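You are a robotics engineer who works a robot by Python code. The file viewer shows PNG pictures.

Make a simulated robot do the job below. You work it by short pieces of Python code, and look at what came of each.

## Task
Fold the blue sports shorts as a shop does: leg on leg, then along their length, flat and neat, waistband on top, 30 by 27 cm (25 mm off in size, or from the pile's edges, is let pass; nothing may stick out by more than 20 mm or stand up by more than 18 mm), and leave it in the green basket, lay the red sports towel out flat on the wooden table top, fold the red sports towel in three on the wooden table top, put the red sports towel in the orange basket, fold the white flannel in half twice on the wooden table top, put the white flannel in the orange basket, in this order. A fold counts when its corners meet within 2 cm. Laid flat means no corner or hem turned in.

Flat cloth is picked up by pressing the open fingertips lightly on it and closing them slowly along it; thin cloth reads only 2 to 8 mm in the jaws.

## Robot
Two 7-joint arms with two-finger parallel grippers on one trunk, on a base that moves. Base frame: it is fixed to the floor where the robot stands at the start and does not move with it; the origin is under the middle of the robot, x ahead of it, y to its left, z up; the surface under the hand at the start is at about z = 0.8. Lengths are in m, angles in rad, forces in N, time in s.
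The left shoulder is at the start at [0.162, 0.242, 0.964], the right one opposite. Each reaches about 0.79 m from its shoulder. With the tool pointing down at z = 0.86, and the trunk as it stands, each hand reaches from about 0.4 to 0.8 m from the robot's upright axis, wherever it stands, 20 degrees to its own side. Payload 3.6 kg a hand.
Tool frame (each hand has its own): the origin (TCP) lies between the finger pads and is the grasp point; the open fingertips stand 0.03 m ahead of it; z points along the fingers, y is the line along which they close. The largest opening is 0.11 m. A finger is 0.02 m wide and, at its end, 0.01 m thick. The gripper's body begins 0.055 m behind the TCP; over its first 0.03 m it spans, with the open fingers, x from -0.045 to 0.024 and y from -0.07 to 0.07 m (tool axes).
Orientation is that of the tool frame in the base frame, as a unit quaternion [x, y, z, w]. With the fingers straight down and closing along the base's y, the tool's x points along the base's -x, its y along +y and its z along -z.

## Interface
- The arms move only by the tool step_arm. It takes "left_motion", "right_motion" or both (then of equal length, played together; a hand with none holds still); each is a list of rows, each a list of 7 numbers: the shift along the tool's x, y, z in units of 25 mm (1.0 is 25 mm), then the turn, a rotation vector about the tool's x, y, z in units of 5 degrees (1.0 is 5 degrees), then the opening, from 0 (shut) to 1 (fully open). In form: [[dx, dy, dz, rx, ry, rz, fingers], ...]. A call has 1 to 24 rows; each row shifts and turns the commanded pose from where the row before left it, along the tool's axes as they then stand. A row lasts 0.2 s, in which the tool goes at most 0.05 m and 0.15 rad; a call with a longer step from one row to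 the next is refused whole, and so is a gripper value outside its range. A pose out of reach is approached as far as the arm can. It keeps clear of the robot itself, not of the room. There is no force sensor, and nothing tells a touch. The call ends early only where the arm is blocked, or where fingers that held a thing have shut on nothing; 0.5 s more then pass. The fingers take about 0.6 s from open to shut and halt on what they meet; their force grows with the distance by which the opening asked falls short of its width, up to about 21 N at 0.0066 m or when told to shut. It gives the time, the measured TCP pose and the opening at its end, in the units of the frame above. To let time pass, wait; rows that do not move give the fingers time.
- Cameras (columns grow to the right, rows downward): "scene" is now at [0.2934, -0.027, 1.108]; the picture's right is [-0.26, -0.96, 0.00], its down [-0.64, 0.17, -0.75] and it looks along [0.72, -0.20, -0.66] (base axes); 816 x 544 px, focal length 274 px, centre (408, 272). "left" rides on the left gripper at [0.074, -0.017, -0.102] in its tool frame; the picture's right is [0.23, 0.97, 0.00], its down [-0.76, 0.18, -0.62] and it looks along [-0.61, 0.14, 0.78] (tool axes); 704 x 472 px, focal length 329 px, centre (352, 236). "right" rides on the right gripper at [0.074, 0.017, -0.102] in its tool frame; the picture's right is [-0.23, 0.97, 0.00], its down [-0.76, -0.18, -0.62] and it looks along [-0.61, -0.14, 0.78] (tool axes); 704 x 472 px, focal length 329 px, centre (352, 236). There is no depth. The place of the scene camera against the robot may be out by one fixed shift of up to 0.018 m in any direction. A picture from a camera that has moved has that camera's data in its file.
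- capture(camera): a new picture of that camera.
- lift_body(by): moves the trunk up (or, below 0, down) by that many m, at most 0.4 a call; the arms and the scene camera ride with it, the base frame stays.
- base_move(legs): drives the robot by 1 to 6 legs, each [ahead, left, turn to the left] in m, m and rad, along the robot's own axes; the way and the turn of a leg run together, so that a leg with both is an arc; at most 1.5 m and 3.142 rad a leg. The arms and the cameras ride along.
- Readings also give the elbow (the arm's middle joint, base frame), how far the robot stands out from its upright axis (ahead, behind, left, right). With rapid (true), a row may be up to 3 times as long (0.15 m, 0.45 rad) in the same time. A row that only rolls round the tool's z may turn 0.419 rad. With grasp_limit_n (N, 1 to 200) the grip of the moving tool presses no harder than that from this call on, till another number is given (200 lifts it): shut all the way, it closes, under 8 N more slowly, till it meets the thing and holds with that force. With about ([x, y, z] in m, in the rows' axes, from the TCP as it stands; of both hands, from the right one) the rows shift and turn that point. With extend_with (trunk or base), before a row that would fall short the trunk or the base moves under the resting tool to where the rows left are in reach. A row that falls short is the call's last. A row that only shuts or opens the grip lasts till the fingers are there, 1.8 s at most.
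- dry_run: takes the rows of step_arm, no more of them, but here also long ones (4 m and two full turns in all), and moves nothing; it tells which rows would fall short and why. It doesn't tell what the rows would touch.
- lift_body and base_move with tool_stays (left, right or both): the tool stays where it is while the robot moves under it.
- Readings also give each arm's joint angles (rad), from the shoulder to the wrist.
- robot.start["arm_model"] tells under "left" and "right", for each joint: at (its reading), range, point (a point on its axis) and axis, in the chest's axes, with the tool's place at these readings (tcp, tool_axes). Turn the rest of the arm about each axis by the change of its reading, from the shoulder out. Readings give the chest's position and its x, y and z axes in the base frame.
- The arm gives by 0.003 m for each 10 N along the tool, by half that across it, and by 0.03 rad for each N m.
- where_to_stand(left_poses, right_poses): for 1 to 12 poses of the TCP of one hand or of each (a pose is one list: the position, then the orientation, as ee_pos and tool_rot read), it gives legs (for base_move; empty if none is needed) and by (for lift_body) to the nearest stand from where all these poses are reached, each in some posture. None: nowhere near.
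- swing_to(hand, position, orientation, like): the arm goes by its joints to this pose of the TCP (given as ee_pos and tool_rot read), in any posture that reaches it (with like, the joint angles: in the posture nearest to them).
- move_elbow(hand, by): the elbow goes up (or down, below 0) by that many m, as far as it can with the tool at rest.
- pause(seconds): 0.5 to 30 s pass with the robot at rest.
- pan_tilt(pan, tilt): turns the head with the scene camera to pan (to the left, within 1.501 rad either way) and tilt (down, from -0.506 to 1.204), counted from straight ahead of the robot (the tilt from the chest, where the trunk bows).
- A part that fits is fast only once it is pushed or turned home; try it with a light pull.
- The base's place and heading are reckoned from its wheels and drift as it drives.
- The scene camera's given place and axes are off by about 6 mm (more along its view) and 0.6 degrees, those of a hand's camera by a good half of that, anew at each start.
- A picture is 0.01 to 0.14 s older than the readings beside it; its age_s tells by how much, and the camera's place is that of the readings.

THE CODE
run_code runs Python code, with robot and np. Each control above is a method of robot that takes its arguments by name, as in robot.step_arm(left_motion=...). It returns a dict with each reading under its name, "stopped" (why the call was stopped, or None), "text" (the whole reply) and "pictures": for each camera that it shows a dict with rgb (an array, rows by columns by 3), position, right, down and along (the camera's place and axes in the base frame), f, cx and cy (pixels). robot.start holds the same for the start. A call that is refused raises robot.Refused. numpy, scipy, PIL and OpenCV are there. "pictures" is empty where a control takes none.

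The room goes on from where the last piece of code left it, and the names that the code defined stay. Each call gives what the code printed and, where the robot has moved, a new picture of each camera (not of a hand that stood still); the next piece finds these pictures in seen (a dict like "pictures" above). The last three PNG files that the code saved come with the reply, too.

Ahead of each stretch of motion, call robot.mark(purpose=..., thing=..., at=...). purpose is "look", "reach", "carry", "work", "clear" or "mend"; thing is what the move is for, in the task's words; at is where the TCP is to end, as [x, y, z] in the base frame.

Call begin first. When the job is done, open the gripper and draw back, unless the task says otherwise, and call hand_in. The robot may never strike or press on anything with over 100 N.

Request:
begin()

```text
The code runs in /workdir/runs/start0.
t: 0.0
left_ee_pos: [0.3874, 0.1294, 1.1114]
left_tool_rot: [0.003, 1.0, 0.003, 0.001]
left_finger_gap: 0.11
left_joint angles: [2.834, 0.569, -1.403, 1.791, -1.681, 2.529, -2.69]
left_elbow: [0.3411, 0.386, 1.1769]
right_ee_pos: [0.3673, -0.1862, 1.1185]
right_tool_rot: [0.001, 1.0, 0.004, -0.002]
right_finger_gap: 0.11
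right_joint angles: [2.889, 0.744, -1.412, 1.866, -1.745, 2.683, -2.859]
right_elbow: [0.3109, -0.4321, 1.164]
trunk travel left (down, up): [-0.086, 0.677]
robot x, y, heading: [0.0006, -0.0002, -0.002]
stands out: [0.44, 0.27, 0.45, 0.5]
chest position: [0.1441, -0.0, 0.9721]
chest axes: [[0.9172, 0.0, -0.3985], [0.0, 1.0, 0.0], [0.3985, 0.0, 0.9172]]
head pan, tilt: [-0.267, 0.719]
at 0 s; pictures: scene, right, left
```

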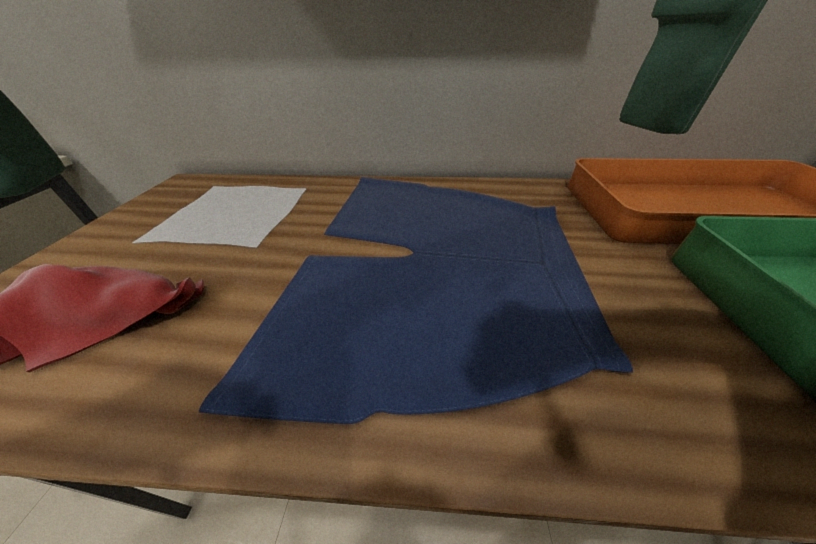

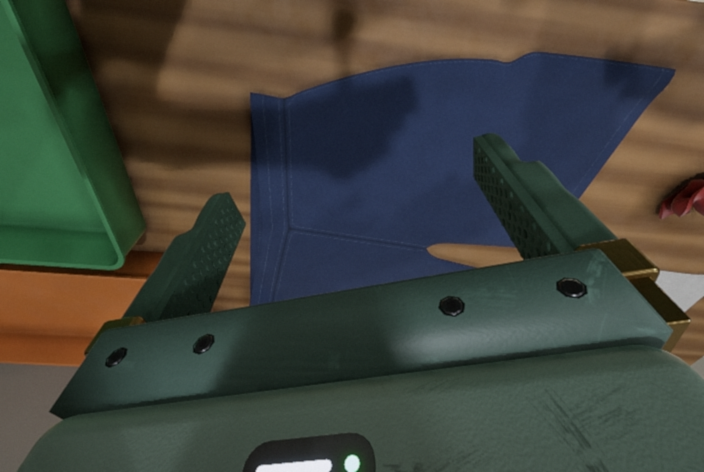

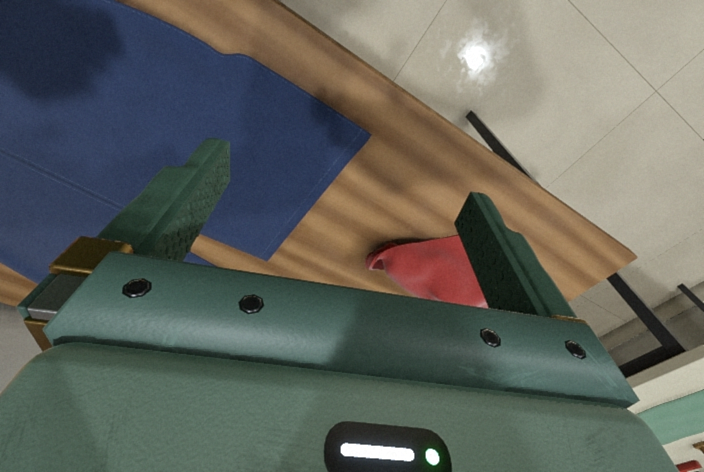

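```python
import numpy as np, cv2, json
from PIL import Image
s=robot.start
for k,v in s.items():
    if k=='pictures':
        for c,p in v.items():
            print(c,{kk:(vv if kk!='rgb' else vv.shape) for kk,vv in p.items()})
    else: print(k,v)
print([m for m in dir(robot) if not m.startswith('_')])
```

```text
stopped None
text t: 0.0
left_ee_pos: [0.3874, 0.1294, 1.1114]
left_tool_rot: [0.003, 1.0, 0.003, 0.001]
left_finger_gap: 0.11
left_joint angles: [2.834, 0.569, -1.403, 1.791, -1.681, 2.529, -2.69]
left_elbow: [0.3411, 0.386, 1.1769]
right_ee_pos: [0.3673, -0.1862, 1.1185]
right_tool_rot: [0.001, 1.0, 0.004, -0.002]
right_finger_gap: 0.11
right_joint angles: [2.889, 0.744, -1.412, 1.866, -1.745, 2.683, -2.859]
right_elbow: [0.3109, -0.4321, 1.164]
trunk travel left (down, up): [-0.086, 0.677]
robot x, y, heading: [0.0006, -0.0002, -0.002]
stands out: [0.44, 0.27, 0.45, 0.5]
chest position: [0.1441, -0.0, 0.9721]
chest axes: [[0.9172, 0.0, -0.3985], [0.0, 1.0, 0.0], [0.3985, 0.0, 0.9172]]
head pan, tilt: [-0.267, 0.719]
t 0.0
left_ee_pos [0.3874, 0.1294, 1.1114]
left_tool_rot [0.003, 1.0, 0.003, 0.001]
left_finger_gap 0.11
left_joint angles [2.834, 0.569, -1.403, 1.791, -1.681, 2.529, -2.69]
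left_elbow [0.3411, 0.386, 1.1769]
right_ee_pos [0.3673, -0.1862, 1.1185]
right_tool_rot [0.001, 1.0, 0.004, -0.002]
right_finger_gap 0.11
right_joint angles [2.889, 0.744, -1.412, 1.866, -1.745, 2.683, -2.859]
right_elbow [0.3109, -0.4321, 1.164]
trunk travel left (down, up) [-0.086, 0.677]
robot x, y, heading [0.0006, -0.0002, -0.002]
stands out [0.44, 0.27, 0.45, 0.5]
chest position [0.1441, -0.0, 0.9721]
chest axes [[0.9172, 0.0, -0.3985], [0.0, 1.0, 0.0], [0.3985, 0.0, 0.9172]]
head pan, tilt [-0.267, 0.719]
scene {'position': array([ 0.2934, -0.027 ,  1.108 ]), 'right': array([-2.642e-01, -9.645e-01,  2.000e-04]), 'down': array([-0.6363,  0.1742, -0.7515]), 'along': array([ 0.7247, -0.1987, -0.6598]), 'f': 273.5, 'cx': 408.0, 'cy': 272.0, 'age_s': 0.024, 'rgb': (544, 816, 3)}
right {'position': array([ 0.2938, -0.1691,  1.2206]), 'right': array([0.2311, 0.9729, 0.0082]), 'down': array([ 0.7643, -0.1867,  0.6172]), 'along': array([ 0.6021, -0.1364, -0.7867]), 'f': 328.8, 'cx': 352.0, 'cy': 236.0, 'age_s': 0.052, 'rgb': (472, 704, 3)}
left {'position': array([0.3129, 0.1115, 1.2123]), 'right': array([-0.2199,  0.9755,  0.0061]), 'down': array([0.7624, 0.1679, 0.6249]), 'along': array([ 0.6085,  0.1421, -0.7807]), 'f': 328.8, 'cx': 352.0, 'cy': 236.0, 'age_s': 0.034, 'rgb': (472, 704, 3)}
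arm_model {'left': {'at': [2.83407, 0.56915, -1.40412, 1.79106, -1.68145, 2.52898, -2.6899], 'range': [[-1.15192, 2.96706], [-0.40143, 2.56563], [-2.56563, 2.56563], [0.03491, 2.51327], [-2.86234, 2.86234], [-2.86234, 2.86234], [-3.00197, 3.00197]], 'point': [[0.0193, 0.1737, 0.0001], [0.0193, 0.2417, 0.0001], [0.0431, 0.2922, 0.0752], [0.0987, 0.3857, 0.2668], [0.101, 0.3102, 0.3271], [0.0906, 0.1284, 0.3992], [0.1126, 0.1287, 0.3488]], 'axis': [[0.0, -1.0, 0.0], [-0.9533, 0.0, 0.302], [-0.2544, -0.539, -0.803], [0.9671, -0.1398, -0.2125], [0.0534, 0.9283, -0.3679], [0.1482, 0.7742, 0.6154], [-0.4011, -0.0053, 0.916]], 'slides': [False, False, False, False, False, False, False], 'tcp': [0.1668, 0.1294, 0.2251], 'tool_axes': [[-0.916, 0.0059, -0.4011], [0.0033, 1.0, 0.0072], [0.4011, 0.0053, -0.916]]}, 'right': {'at': [2.88939, 0.74403, -1.41232, 1.86488, -1.74568, 2.68292, -2.85937], 'range': [[-1.15192, 2.96706], [-0.40143, 2.56563], [-2.56563, 2.56563], [0.03491, 2.51327], [-2.86234, 2.86234], [-2.86234, 2.86234], [-3.00197, 3.00197]], 'point': [[0.0192, -0.1737, 0.0001], [0.0192, -0.2417, 0.0001], [0.0364, -0.3051, 0.0668], [0.0768, -0.4318, 0.2424], [0.0783, -0.3624, 0.3097], [0.0705, -0.1877, 0.398], [0.0922, -0.1873, 0.3475]], 'axis': [[0.0, -1.0, 0.0], [0.9685, 0.0, -0.2489], [0.1831, -0.6772, 0.7126], [-0.983, -0.1161, 0.1423], [-0.04, 0.8917, 0.4508], [-0.0247, 0.8365, -0.5473], [0.3955, 0.0087, -0.9184]], 'slides': [False, False, False, False, False, False, False], 'tcp': [0.1456, -0.1861, 0.2235], 'tool_axes': [[-0.9185, 0.0023, -0.3955], [-0.0013, 1.0, 0.0089], [0.3955, 0.0087, -0.9184]]}}
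['Refused', 'start']
at 0 s; pictures: none, as the robot has not moved
```

```python
from scipy.spatial.transform import Rotation as Rot
P0=robot.start['pictures']
def ray(p,u,v):
    d=p['along']+p['right']*(u-p['cx'])/p['f']+p['down']*(v-p['cy'])/p['f']
    return np.array(p['position']),d/np.linalg.norm(d)
def bp(p,u,v,z=0.8):
    o,d=ray(p,u,v); return o+d*(z-o[2])/d[2]
def proj(p,X):
    X=np.asarray(X,float)-p['position']
    w=X@p['along']
    return np.stack([p['cx']+p['f']*(X@p['right'])/w,p['cy']+p['f']*(X@p['down'])/w],-1)
def tri(obs):
    A=np.zeros((3,3));b=np.zeros(3)
    for p,u,v in obs:
        o,d=ray(p,u,v);M=np.eye(3)-np.outer(d,d);A+=M;b+=M@o
    X=np.linalg.solve(A,b)
    return X,[np.round(proj(p,X)-[u,v],1) for p,u,v in obs]
def topview(p,z=0.8,xr=(0.2,1.2),yr=(-0.9,0.7),res=0.0015,grid=True,gain=1.4,step=0.1):
    xs=np.arange(xr[1],xr[0],-res);ys=np.arange(yr[1],yr[0],-res)
    Y,X=np.meshgrid(ys,xs)
    W=np.stack([X,Y,np.full_like(X,z)],-1)
    uv=proj(p,W).astype(np.float32)
    w=(W-p['position'])@p['along']; uv[w<0.01]=-10
    im=cv2.remap(np.ascontiguousarray(p['rgb']),uv[...,0]-0.5+0.5,uv[...,1],cv2.INTER_CUBIC)
    im=np.clip(im.astype(float)*gain,0,255).astype(np.uint8)
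    if grid:
        ov=im.copy()
        for x in np.arange(np.ceil(xr[0]/step)*step,xr[1],step):
            r=int(round((xr[1]-x)/res));cv2.line(ov,(0,r),(im.shape[1],r),(255,255,0),1)
        for y in np.arange(np.ceil(yr[0]/step)*step,yr[1],step):
            c=int(round((yr[1]-y)/res));cv2.line(ov,(c,0),(c,im.shape[0]),(255,255,0),1)
        im=cv2.addWeighted(ov,0.35,im,0.65,0)
        for x in np.arange(np.ceil(xr[0]/step)*step,xr[1],step):
            r=int(round((xr[1]-x)/res));cv2.putText(im,'%.2f'%x,(2,r-2),0,0.4,(255,255,255),1)
        for y in np.arange(np.ceil(yr[0]/step)*step,yr[1],step):
            c=int(round((yr[1]-y)/res));cv2.putText(im,'%.2f'%y,(c+2,12),0,0.4,(255,255,255),1)
    return im
def save(im,n): Image.fromarray(im).save(n)
def crop(p,u0,v0,u1,v1,sc=4,gain=1.5,ticks=20):
    im=p['rgb'][v0:v1,u0:u1]
    im=cv2.resize(im,None,fx=sc,fy=sc,interpolation=cv2.INTER_CUBIC)
    im=np.clip(im.astype(float)*gain,0,255).astype(np.uint8)
    for u in range((u0//ticks+1)*ticks,u1,ticks):
        c=int((u-u0+0.5)*sc);cv2.line(im,(c,0),(c,8),(255,255,0),1);cv2.putText(im,str(u),(c-10,20),0,0.35,(255,255,0),1)
    for v in range((v0//ticks+1)*ticks,v1,ticks):
        r=int((v-v0+0.5)*sc);cv2.line(im,(0,r),(8,r),(255,255,0),1);cv2.putText(im,str(v),(10,r+4),0,0.35,(255,255,0),1)
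    return im
S,R_,L_=P0['scene'],P0['right'],P0['left']
print(tri([(S,199,411),(R_,675,70),(L_,371,134)]))
print(tri([(S,632,373),(R_,251,93)]))
print(tri([(S,412,253),(R_,426,249)]))
print(tri([(S,307,256),(L_,268,261)]))
save(topview(S),'top.png')
```

```text
(array([0.46331834, 0.16667978, 0.80899303]), [array([-15.8,   6.8]), array([-9.4,  4.1]), array([-4.5,  0.3])])
(array([ 0.37014368, -0.29853701,  0.83278039]), [array([2.9, 3. ]), array([1.6, 3.1])])
(array([ 0.64656613, -0.13052852,  0.82801134]), [array([-0.2, -0.2]), array([-0.2, -0.2])])
(array([0.74112122, 0.05304557, 0.78242233]), [array([-1.2,  2.3]), array([-2. ,  1.9])])
at 0 s; pictures: top.png
```

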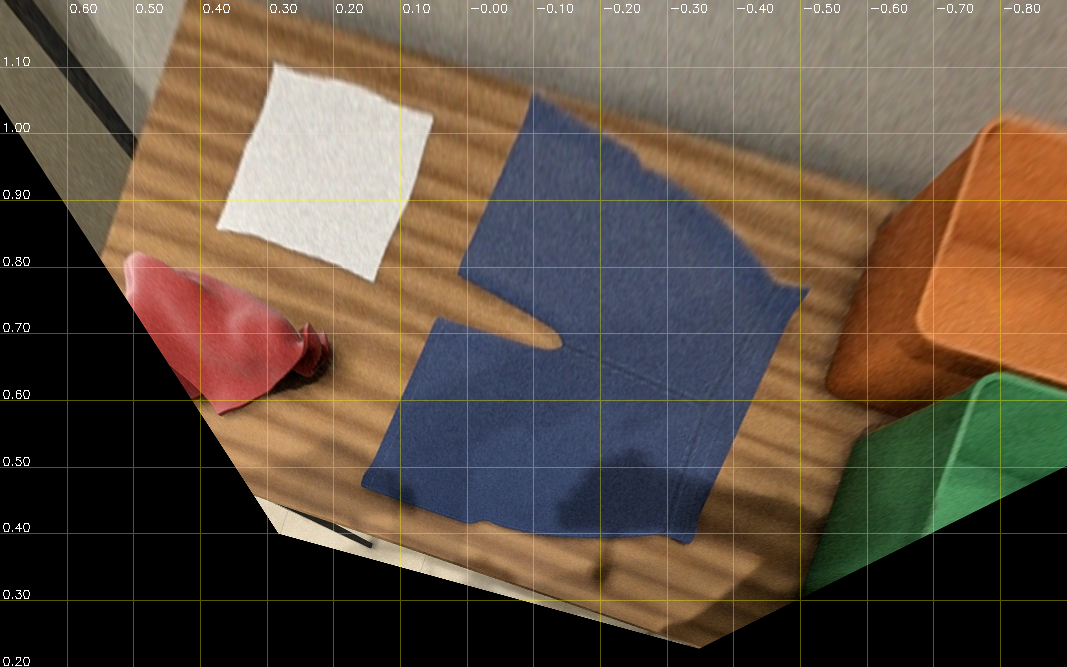

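```python
save(crop(S,180,160,660,440,sc=3,gain=2),'a.png')
save(crop(R_,230,30,700,310,sc=3,gain=1.8),'b.png')
save(crop(L_,0,0,470,300,sc=3,gain=1.6),'c.png')
```

```text
at 0 s; pictures: a.png, b.png, c.png
```

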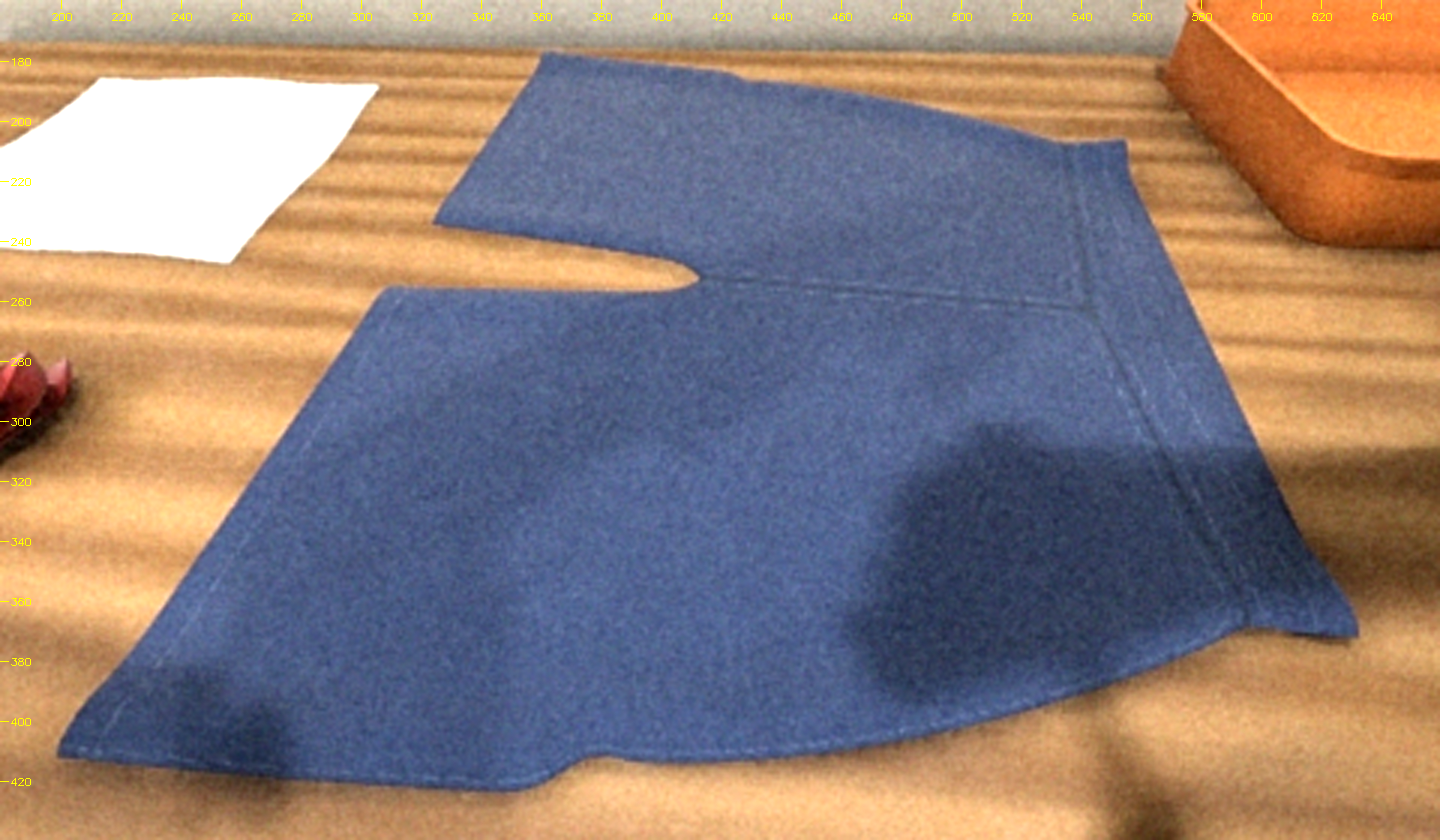

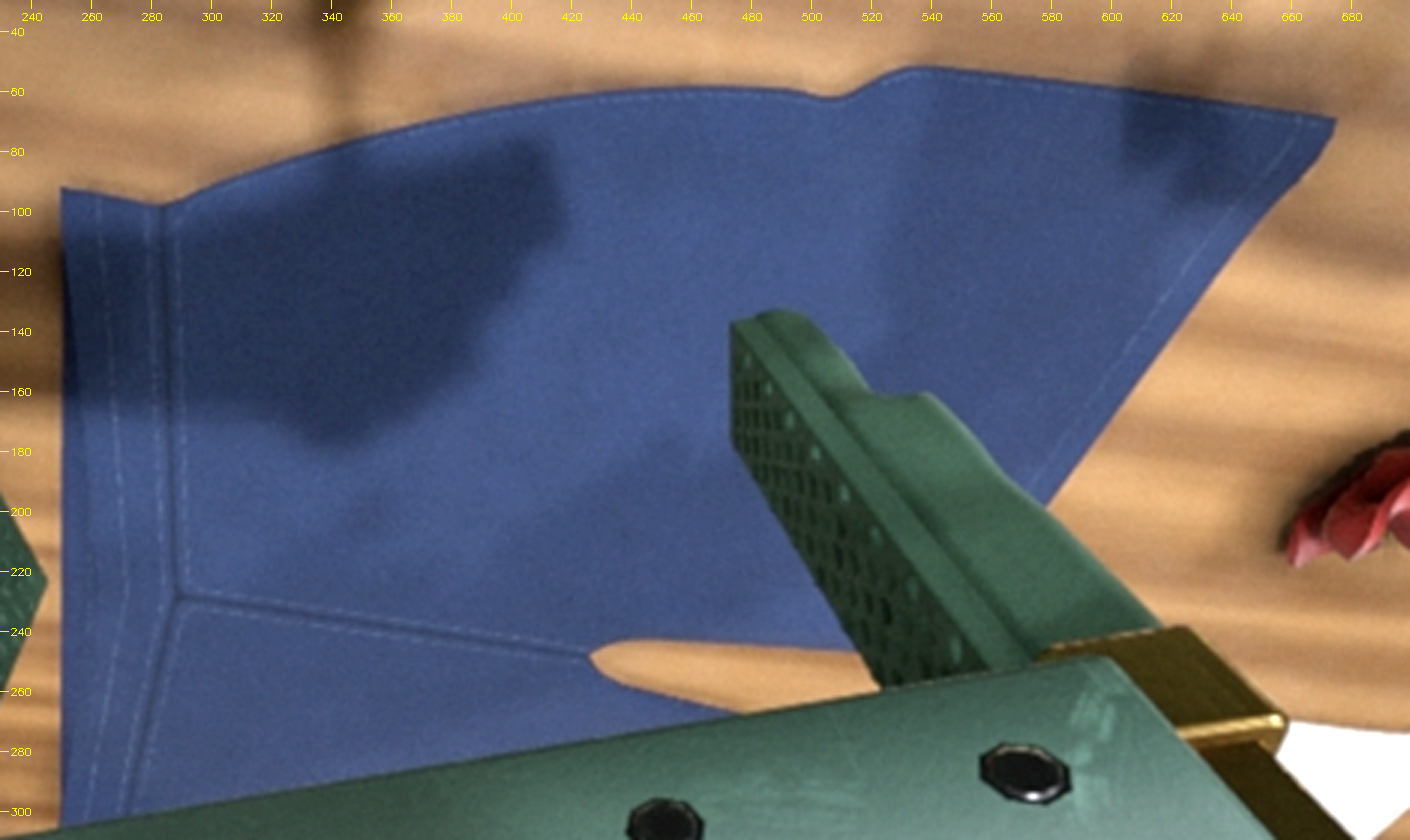

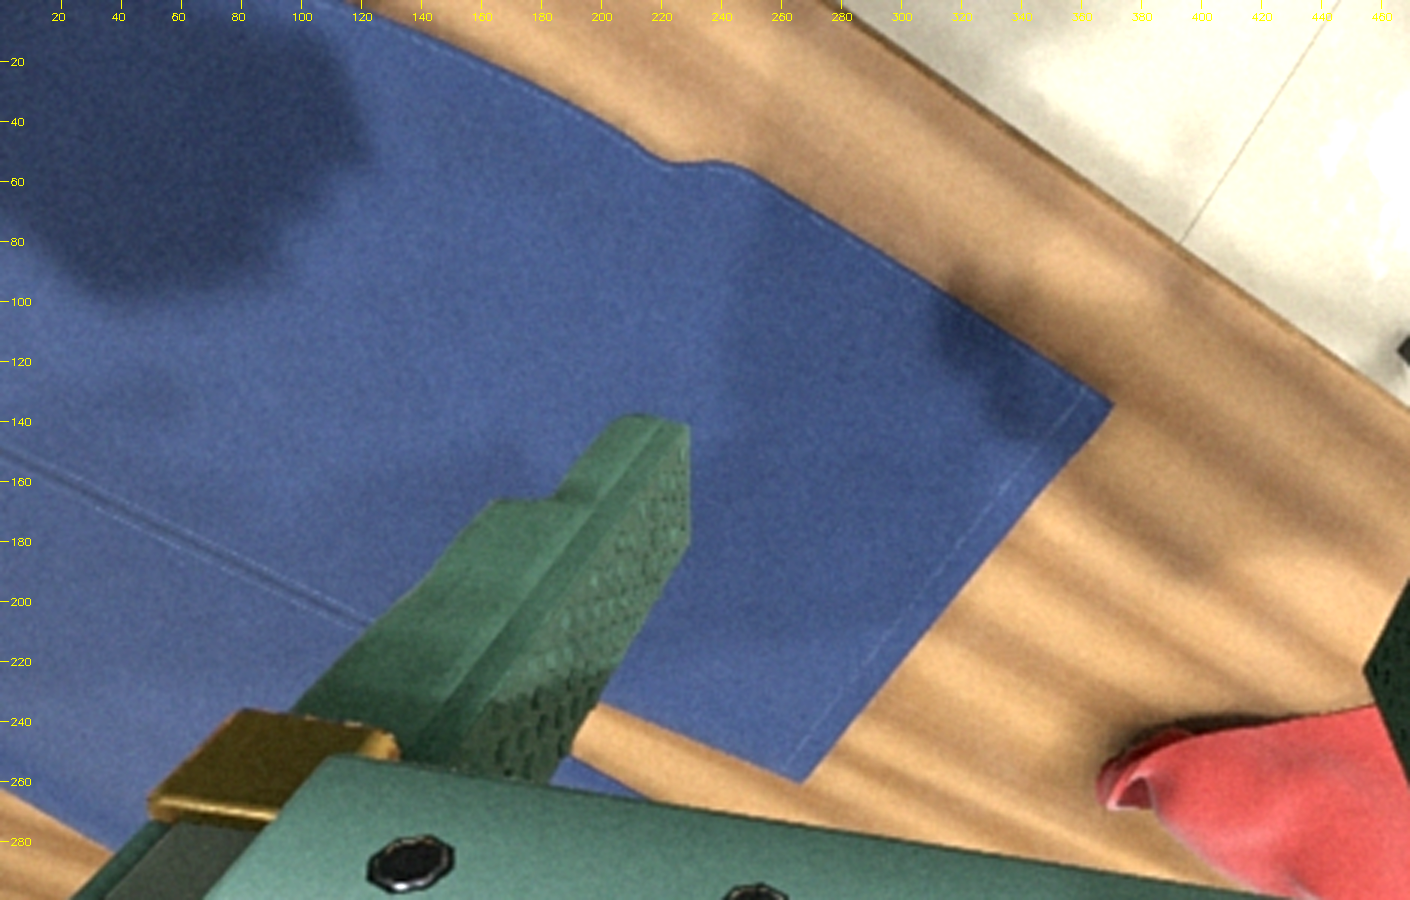

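```python
from scipy.optimize import least_squares
obs={'A':{'S':(198.5,411),'R':(674.5,69),'L':(370,134)},
'B':{'S':(381,411.5),'R':(507,62.3),'L':(224,53.5)},
'C':{'S':(631.5,371.5),'R':(250,91.5)},
'D':{'S':(543,263),'R':(289,228.3)},
'E':{'S':(412.5,251.7),'R':(426,248)},
'F':{'S':(307,255),'L':(267.5,260.5)},
'G':{'S':(595,368),'R':(284,97.5)}}
cams={'S':S,'R':R_,'L':L_}
for k in 'AB': print(k,tri([(cams[c],*obs[k][c]) for c in 'RL']))
def adj(p,dp,dr):
    Rm=Rot.from_rotvec(dr).as_matrix()
    q=dict(p);q['position']=p['position']+dp
    for k in('right','down','along'): q[k]=Rm@p[k]
    return q
keys=list(obs)
def res(x,full=False):
    cs={c:adj(cams[c],x[i*6:i*6+3],x[i*6+3:i*6+6]) for i,c in enumerate('SRL')}
    z=x[18];r=[]
    for j,k in enumerate(keys):
        X=np.array([x[20+2*j],x[21+2*j],z+(x[19] if k=='B' else 0)])
        for c,uv in obs[k].items(): r+=list((proj(cs[c],X)-np.array(uv)-0.5)/0.8)
    if full: return np.round(r,1)
    r+=list(x[0:3]/0.012)+list(x[3:6]/0.007)+list(x[6:9]/0.003)+list(x[9:12]/0.005)+list(x[12:15]/0.003)+list(x[15:18]/0.005)+[x[19]/0.01]
    return np.array(r)
x0=np.zeros(20+2*len(keys));x0[18]=0.8
for j,k in enumerate(keys): x0[20+2*j:22+2*j]=bp(S,*obs[k]['S'])[:2]
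o=least_squares(res,x0);print(np.round(o.x,4));print(res(o.x,True),o.cost)
print(np.sqrt(np.diag(np.linalg.inv(o.jac.T@o.jac)))[:20].round(4))
```

```text
A (array([0.45849409, 0.16995692, 0.81518021]), [array([-0.1,  1.1]), array([ 0.2, -0.9])])
B (array([ 0.4111742 , -0.00926944,  0.79955337]), [array([-0. ,  0.7]), array([ 0.1, -0.7])])
[-7.100e-03  1.990e-02  1.900e-03 -1.500e-03  1.400e-03 -1.010e-02
  1.200e-03 -6.000e-04 -2.800e-03 -4.000e-03 -3.000e-03  7.000e-04
 -8.000e-04 -6.000e-04  2.700e-03 -1.900e-03  1.900e-03  3.600e-03
  8.060e-01 -7.900e-03  4.625e-01  1.726e-01  4.126e-01 -1.220e-02
  3.726e-01 -3.095e-01  5.754e-01 -3.352e-01  6.678e-01 -1.279e-01
  7.123e-01  5.950e-02  3.884e-01 -2.721e-01]
[ 0.5  0.2 -0.3  0.1  1.   0.1 -1.7  0.3 -0.7 -0.3 -1.2  0.3 -0.1 -0.
 -0.1 -0.1 -0.5  0.3 -0.4  0.   1.3  0.2  1.2  0.4  0.2 -0.6  0.4 -0.4
  0.6 -0.5  0.6 -0.2] 10.889127899535634
[0.0028 0.0034 0.0038 0.005  0.0049 0.004  0.0024 0.003  0.0026 0.0045
 0.0044 0.0038 0.0024 0.003  0.0026 0.0049 0.0044 0.0041 0.0087 0.0028]
at 0 s; pictures: none, as the robot has not moved
```

```python
def edge_pts(img,p0,p1,n=30,w=8,ch=None):
    g=cv2.GaussianBlur(img.astype(np.float32),(0,0),1.0)
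    p0=np.array(p0,float);p1=np.array(p1,float);d=(p1-p0)/np.linalg.norm(p1-p0);nrm=np.array([-d[1],d[0]])
    out=[]
    for t in np.linspace(0,1,n):
        c=p0+t*(p1-p0);ss=np.arange(-w,w+.01,0.25)
        pts=(c[None,None]+ss[:,None,None]*nrm+np.arange(-3,4)[None,:,None]*d).astype(np.float32)
        v=cv2.remap(g,pts[...,0],pts[...,1],cv2.INTER_LINEAR,borderMode=cv2.BORDER_REPLICATE).mean(1)
        v=v[:,2] if ch is None else v@np.array(ch)
        gr=np.abs(np.gradient(v));i=gr.argmax();out.append(ss[i])
    return np.array(out)
print(edge_pts(S['rgb'],(5,475),(780,540)))
print(edge_pts(L_['rgb'],(285,3),(630,252)))
print(edge_pts(S['rgb'],(180,174),(565,178)))
```

```text
[ 0.5   1.75  4.75  0.75  0.5   2.75  0.25  0.25  0.5   0.25  0.    0.
  0.25  0.25  0.25  0.    0.    0.25  0.    0.    0.    0.    0.25  0.
  0.    0.    0.25  0.   -0.25 -4.25]
[ 1.5   1.25  1.25  0.75  1.    0.5   0.5   0.25  0.25  0.    0.   -0.25
 -0.25 -0.5  -0.5  -1.   -7.25 -3.75 -1.25 -7.25 -4.5  -2.75 -1.75 -1.5
 -2.   -1.75 -2.25 -2.   -2.25 -1.75]
[-0.5   1.25  2.    2.    8.    8.    7.5  -1.5  -0.5  -0.75 -0.75 -1.
 -0.25 -0.5  -5.5   2.5   3.5   4.    5.    4.75  5.75 -2.25  5.25  2.25
  2.    3.25  3.   -6.    3.5   4.25]
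at 0 s; pictures: none, as the robot has not moved
```

```python
robot.mark(purpose="look",thing="green basket and orange basket",at=[0.3673,-0.1862,1.1185])
r=robot.pan_tilt(pan=-1.1,tilt=0.75);print(r['text'])
Sr=robot.capture(camera='scene')['pictures']['scene']
robot.mark(purpose="look",thing="red sports towel",at=[0.3874,0.1294,1.1114])
r=robot.pan_tilt(pan=0.35,tilt=0.75)
Sl=robot.capture(camera='scene')['pictures']['scene']
save(Sr['rgb'],'Sr.png')
print({k:v for k,v in Sr.items() if k!='rgb'});print({k:v for k,v in Sl.items() if k!='rgb'})
```

```text
t: 1.6
left_ee_pos: [0.3872, 0.1296, 1.1119]
left_tool_rot: [0.003, 1.0, 0.003, 0.001]
left_finger_gap: 0.11
left_joint angles: [2.836, 0.569, -1.405, 1.789, -1.681, 2.531, -2.693]
left_elbow: [0.3401, 0.3859, 1.178]
right_ee_pos: [0.3671, -0.1859, 1.119]
right_tool_rot: [0.001, 1.0, 0.004, -0.003]
right_finger_gap: 0.11
right_joint angles: [2.89, 0.744, -1.414, 1.862, -1.745, 2.684, -2.861]
right_elbow: [0.3109, -0.4321, 1.164]
trunk travel left (down, up): [-0.086, 0.677]
robot x, y, heading: [0.0006, -0.0002, -0.002]
stands out: [0.44, 0.27, 0.45, 0.5]
chest position: [0.1441, -0.0, 0.9721]
chest axes: [[0.9172, 0.0, -0.3985], [0.0, 1.0, 0.0], [0.3985, 0.0, 0.9172]]
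head pan, tilt: [-1.101, 0.752]
{'position': array([ 0.2403, -0.0894,  1.1048]), 'right': array([-8.917e-01, -4.527e-01,  6.000e-04]), 'down': array([-0.3096,  0.609 , -0.7302]), 'along': array([ 0.3302, -0.6513, -0.6832]), 'f': 273.5, 'cx': 408.0, 'cy': 272.0, 'age_s': 0.041}
{'position': array([0.2891, 0.0343, 1.1048]), 'right': array([ 3.423e-01, -9.396e-01, -3.000e-04]), 'down': array([-0.6422, -0.2337, -0.7301]), 'along': array([ 0.6859,  0.25  , -0.6834]), 'f': 273.5, 'cx': 408.0, 'cy': 272.0, 'age_s': 0.046}
at 4 s; pictures: scene, Sr.png
```

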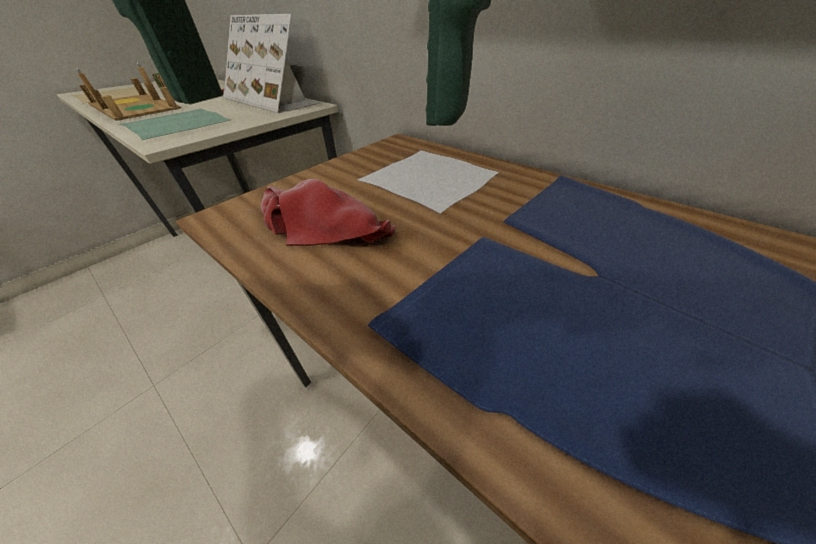

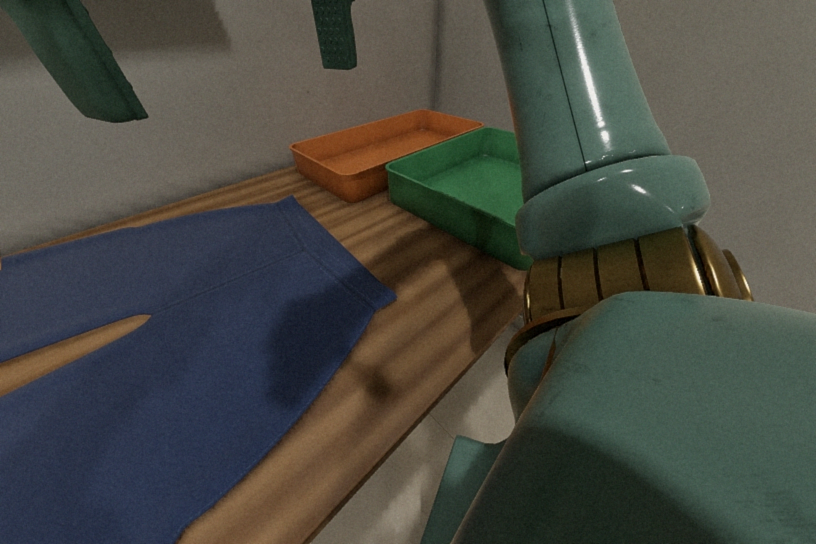

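```python
save(crop(Sr,120,95,540,325,sc=3,gain=2),'a.png')
save(crop(Sl,170,120,620,430,sc=3,gain=1.6),'b.png')
save(crop(S,540,140,816,410,sc=4,gain=2),'c.png')
```

```text
at 4 s; pictures: a.png, b.png, c.png
```

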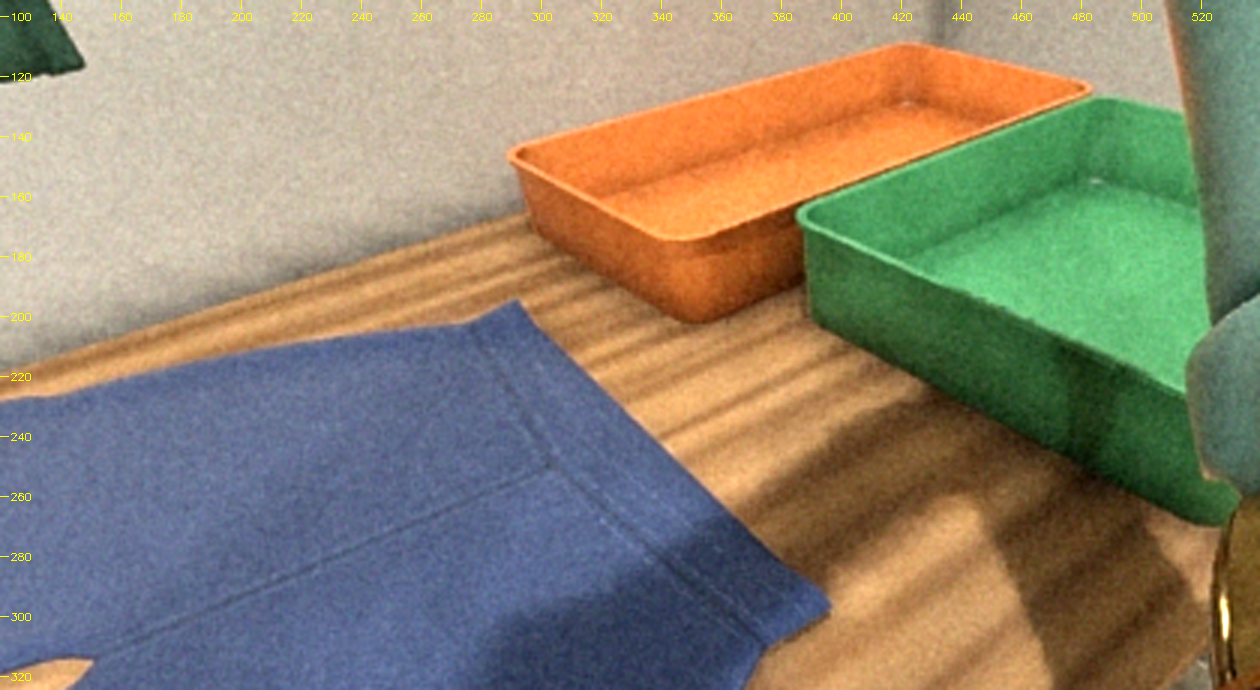

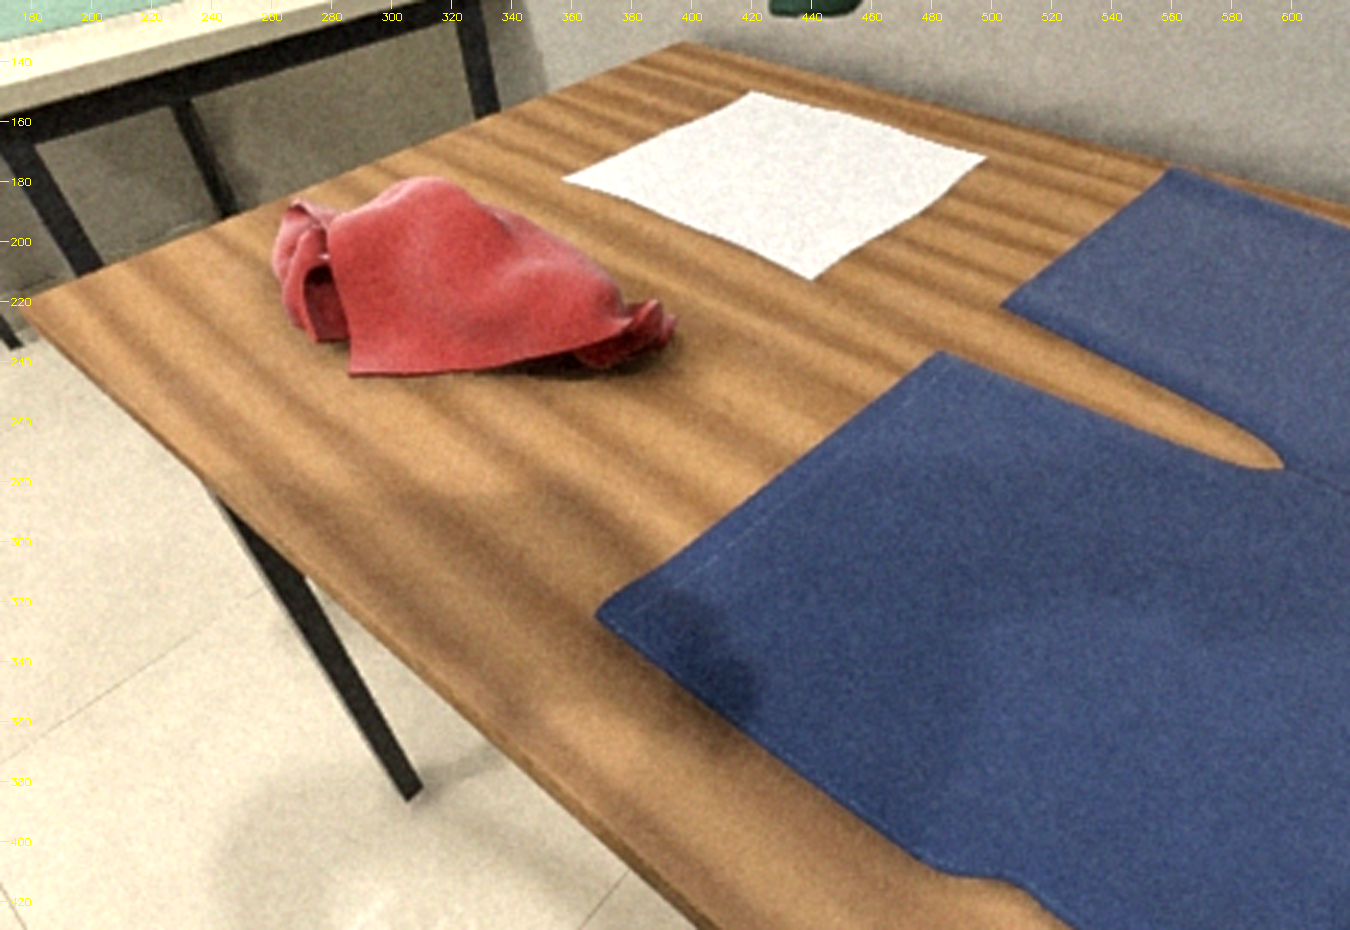

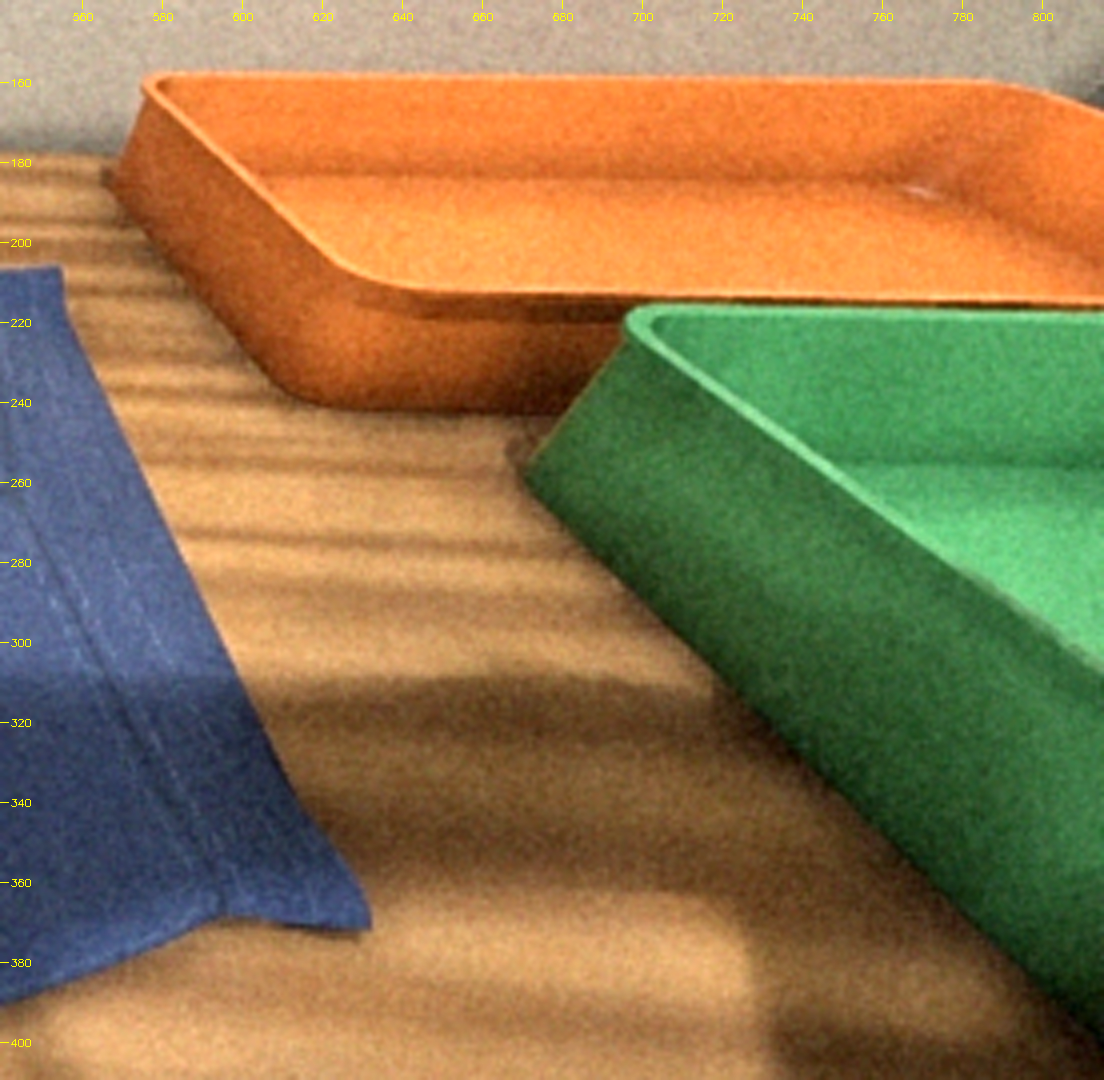

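```python
obs['A']['Sl']=(368,324.5); obs['B']['Sl']=(498,412.5); obs['E']['Sl']=(597.3,275); obs['F']['Sl']=(483,236.3)
obs['C']['Sr']=(396,296.5); obs['D']['Sr']=(304,250); obs['E']['Sr']=(151,314.5); obs['G']['Sr']=(375.5,310)
obs['H']={'S':(360,177),'Sl':(560,175.5)}   # far hem outer
obs['I']={'S':(324,234),'Sl':(503,221)}     # far hem inner
obs['J']={'S':(555,206),'Sr':(291.7,194.3)} # far waist corner
obs['K']={'S':(256,247),'Sl':(440,213)}
obs['M']={'S':(305.5,188),'Sl':(498.7,172)}
obs['N']={'S':(213,185),'Sl':(420,150)}
obs['T']={'Sl':(177.5,221),'L':(636,257)}
cams.update(Sl=Sl,Sr=Sr)
keys=list(obs)
def adjc(p,dpc,drc,shift=np.zeros(3)):
    A=np.stack([p['right'],p['down'],p['along']],1)
    A2=A@Rot.from_rotvec(drc).as_matrix()
    q=dict(p);q['position']=np.array(p['position'])+A@dpc+shift
    q['right'],q['down'],q['along']=A2[:,0],A2[:,1],A2[:,2]
    return q
def mk(x,c,p,heading=0):
    if c[0]=='S': return adjc(p,x[0:3],x[3:6],Rot.from_euler('z',heading).apply(x[20:23]))
    if c[0]=='R': return adjc(p,x[6:9],x[9:12])
    return adjc(p,x[12:15],x[15:18])
N0=23
def res(x,full=False):
    cs={c:mk(x,c,cams[c]) for c in cams}
    z=x[18];r=[]
    for j,k in enumerate(keys):
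        X=np.array([x[N0+2*j],x[N0+1+2*j],z+(x[19] if k=='B' else 0)])
        for c,uv in obs[k].items():
            e=(proj(cs[c],X)-np.array(uv)-0.5)
            if full: print(k,c,e.round(1),end='; ')
            r+=list(e/0.8)
    r+=list(x[0:3]/np.array([0.003,0.003,0.005]))+list(x[3:6]/0.007)+list(x[6:9]/0.003)+list(x[9:12]/0.005)+list(x[12:15]/0.003)+list(x[15:18]/0.005)+[(x[19]-0.005)/0.005]+list(x[20:23]/0.01)
    return np.array(r)
x0=np.zeros(N0+2*len(keys));x0[18]=0.8
for j,k in enumerate(keys):
    c=list(obs[k])[0];x0[N0+2*j:N0+2+2*j]=bp(cams[c],*obs[k][c])[:2]
o=least_squares(res,x0,loss='soft_l1');print(np.round(o.x[:N0],4));res(o.x,True);print(o.cost)
print(np.sqrt(np.diag(np.linalg.inv(o.jac.T@o.jac)))[:N0].round(4))
CAL=o.x.copy()
PT={k:o.x[N0+2*j:N0+2+2*j] for j,k in enumerate(keys)}
for k in PT: print(k,PT[k].round(4))
ZT=o.x[18]
a=topview(mk(CAL,'S',Sl),ZT,xr=(-0.1,1.3),yr=(-1.2,0.8),res=0.0015)
b=topview(mk(CAL,'S',Sr),ZT,xr=(-0.1,1.3),yr=(-1.2,0.8),res=0.0015,gain=2)
c=topview(mk(CAL,'S',S),ZT,xr=(-0.1,1.3),yr=(-1.2,0.8),res=0.0015,gain=1.7)
a[:,450:]=c[:,450:];a[:,760:]=b[:,760:]
save(a,'top.png')
```

```text
[-3.300e-03  6.000e-04 -3.800e-03 -2.200e-03 -7.100e-03  1.310e-02
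 -2.000e-04  3.000e-04  1.300e-03 -2.000e-03 -1.500e-03  3.000e-04
  0.000e+00 -0.000e+00 -5.000e-04  2.000e-04 -3.400e-03 -3.500e-03
  8.127e-01 -1.160e-02 -7.900e-03  6.300e-03  4.400e-03]
A S [ 0.5 -0.4]; A R [-0.3  0. ]; A L [ 0.7 -0.2]; A Sl [-0.8  0.1]; B S [-6.   0.6]; B R [0.  0.1]; B L [-0.1  0.2]; B Sl [4.1 0.1]; C S [-0.4  0. ]; C R [0.  0.1]; C Sr [ 0.8 -0.1]; D S [-0.2  0. ]; D R [-0.1 -0.4]; D Sr [-0.1 -0.5]; E S [0.4 0.5]; E R [1.2 0.3]; E Sl [0.6 0.1]; E Sr [-0.3 -0.1]; F S [0.3 0.4]; F L [-0.5  0.3]; F Sl [-1.3 -0.1]; G S [ 0.3 -0.2]; G R [-0.2 -0.2]; G Sr [-0.8  0.4]; H S [1.  0.2]; H Sl [-0.6 -0.4]; I S [-0.2 -0.2]; I Sl [0.1 0.2]; J S [-1.5  0. ]; J Sr [ 1.4 -0.3]; K S [0.1 0.1]; K Sl [-0.  -0.1]; M S [0.5 0. ]; M Sl [-0.5 -0.2]; N S [-0.2  0.5]; N Sl [ 0.4 -0.4]; T Sl [-0.1 -0.5]; T L [-0.1 -0.3]; 27.016857738483317
[0.0018 0.0027 0.0035 0.0044 0.004  0.0031 0.0029 0.0025 0.0027 0.0046
 0.0048 0.004  0.0029 0.0025 0.0026 0.0045 0.0051 0.0046 0.0083 0.0031
 0.0034 0.0031 0.0049]
A [0.4606 0.1701]
B [ 0.4125 -0.0108]
C [ 0.3707 -0.3067]
D [ 0.5698 -0.3318]
E [ 0.6624 -0.1275]
F [0.7078 0.0575]
G [ 0.386  -0.2706]
H [ 1.029  -0.0861]
I [0.7709 0.0256]
J [ 0.7361 -0.4793]
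K [0.7619 0.1508]
M [1.0025 0.0603]
N [1.0939 0.2999]
T [0.5655 0.6489]
at 4 s; pictures: top.png
```

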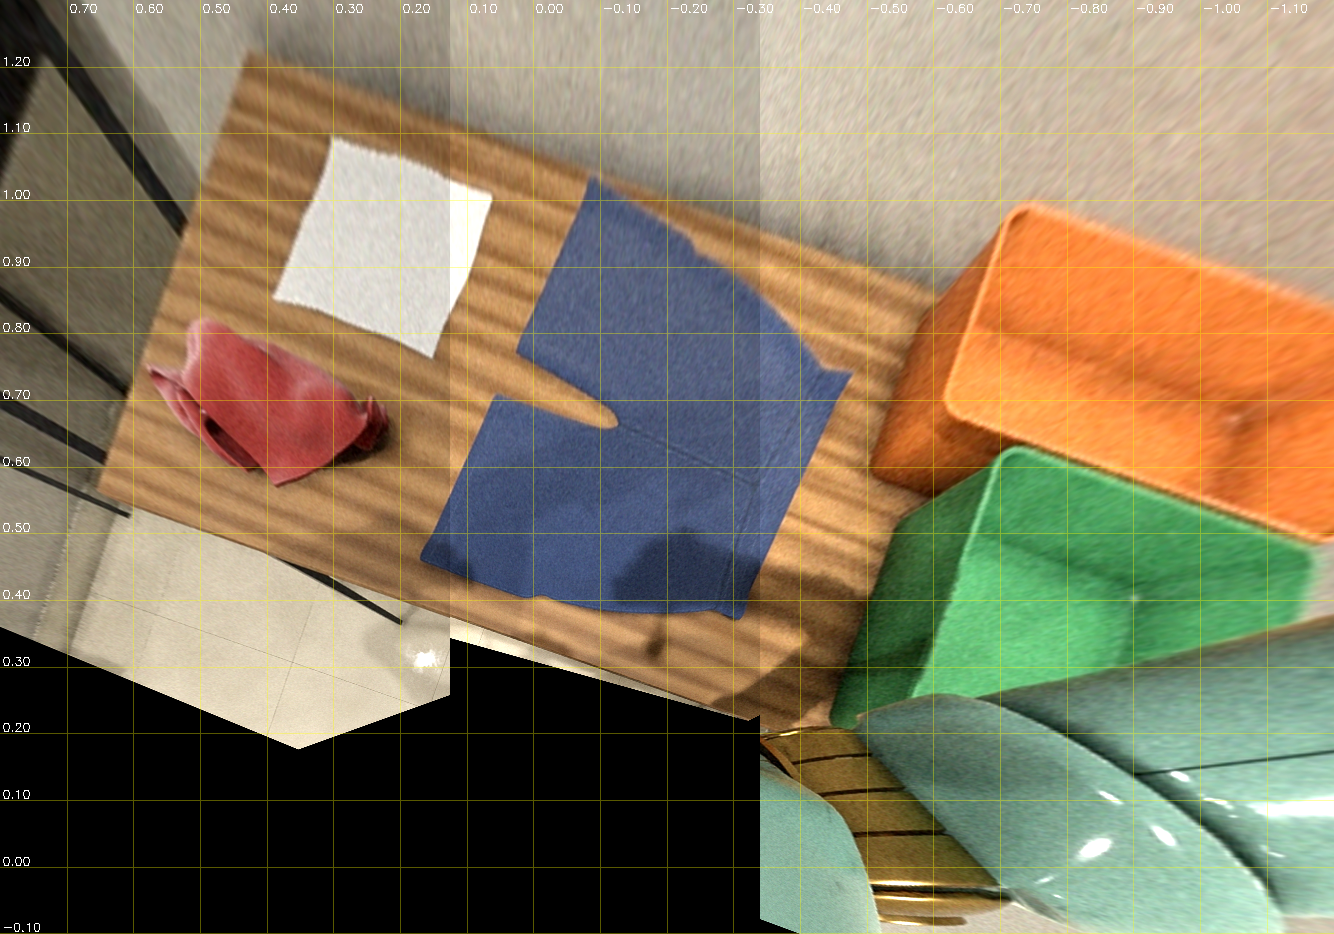

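```python
robot.mark(purpose="look",thing="wooden table top",at=[0.3874,0.1294,1.1114])
r=robot.pan_tilt(pan=0.0,tilt=1.2)
Sd=robot.capture(camera='scene')['pictures']['scene']
print({k:v for k,v in Sd.items() if k!='rgb'})
save(topview(mk(CAL,'S',Sd),ZT,xr=(0.0,0.7),yr=(-0.6,0.6),res=0.001,gain=1.8),'top.png')
```

```text
{'position': array([ 0.2596, -0.    ,  1.0673]), 'right': array([ 5.e-04, -1.e+00,  0.e+00]), 'down': array([-9.317e-01, -5.000e-04, -3.632e-01]), 'along': array([ 3.632e-01,  2.000e-04, -9.317e-01]), 'f': 273.5, 'cx': 408.0, 'cy': 272.0, 'age_s': 0.047}
at 5 s; pictures: scene, top.png
```

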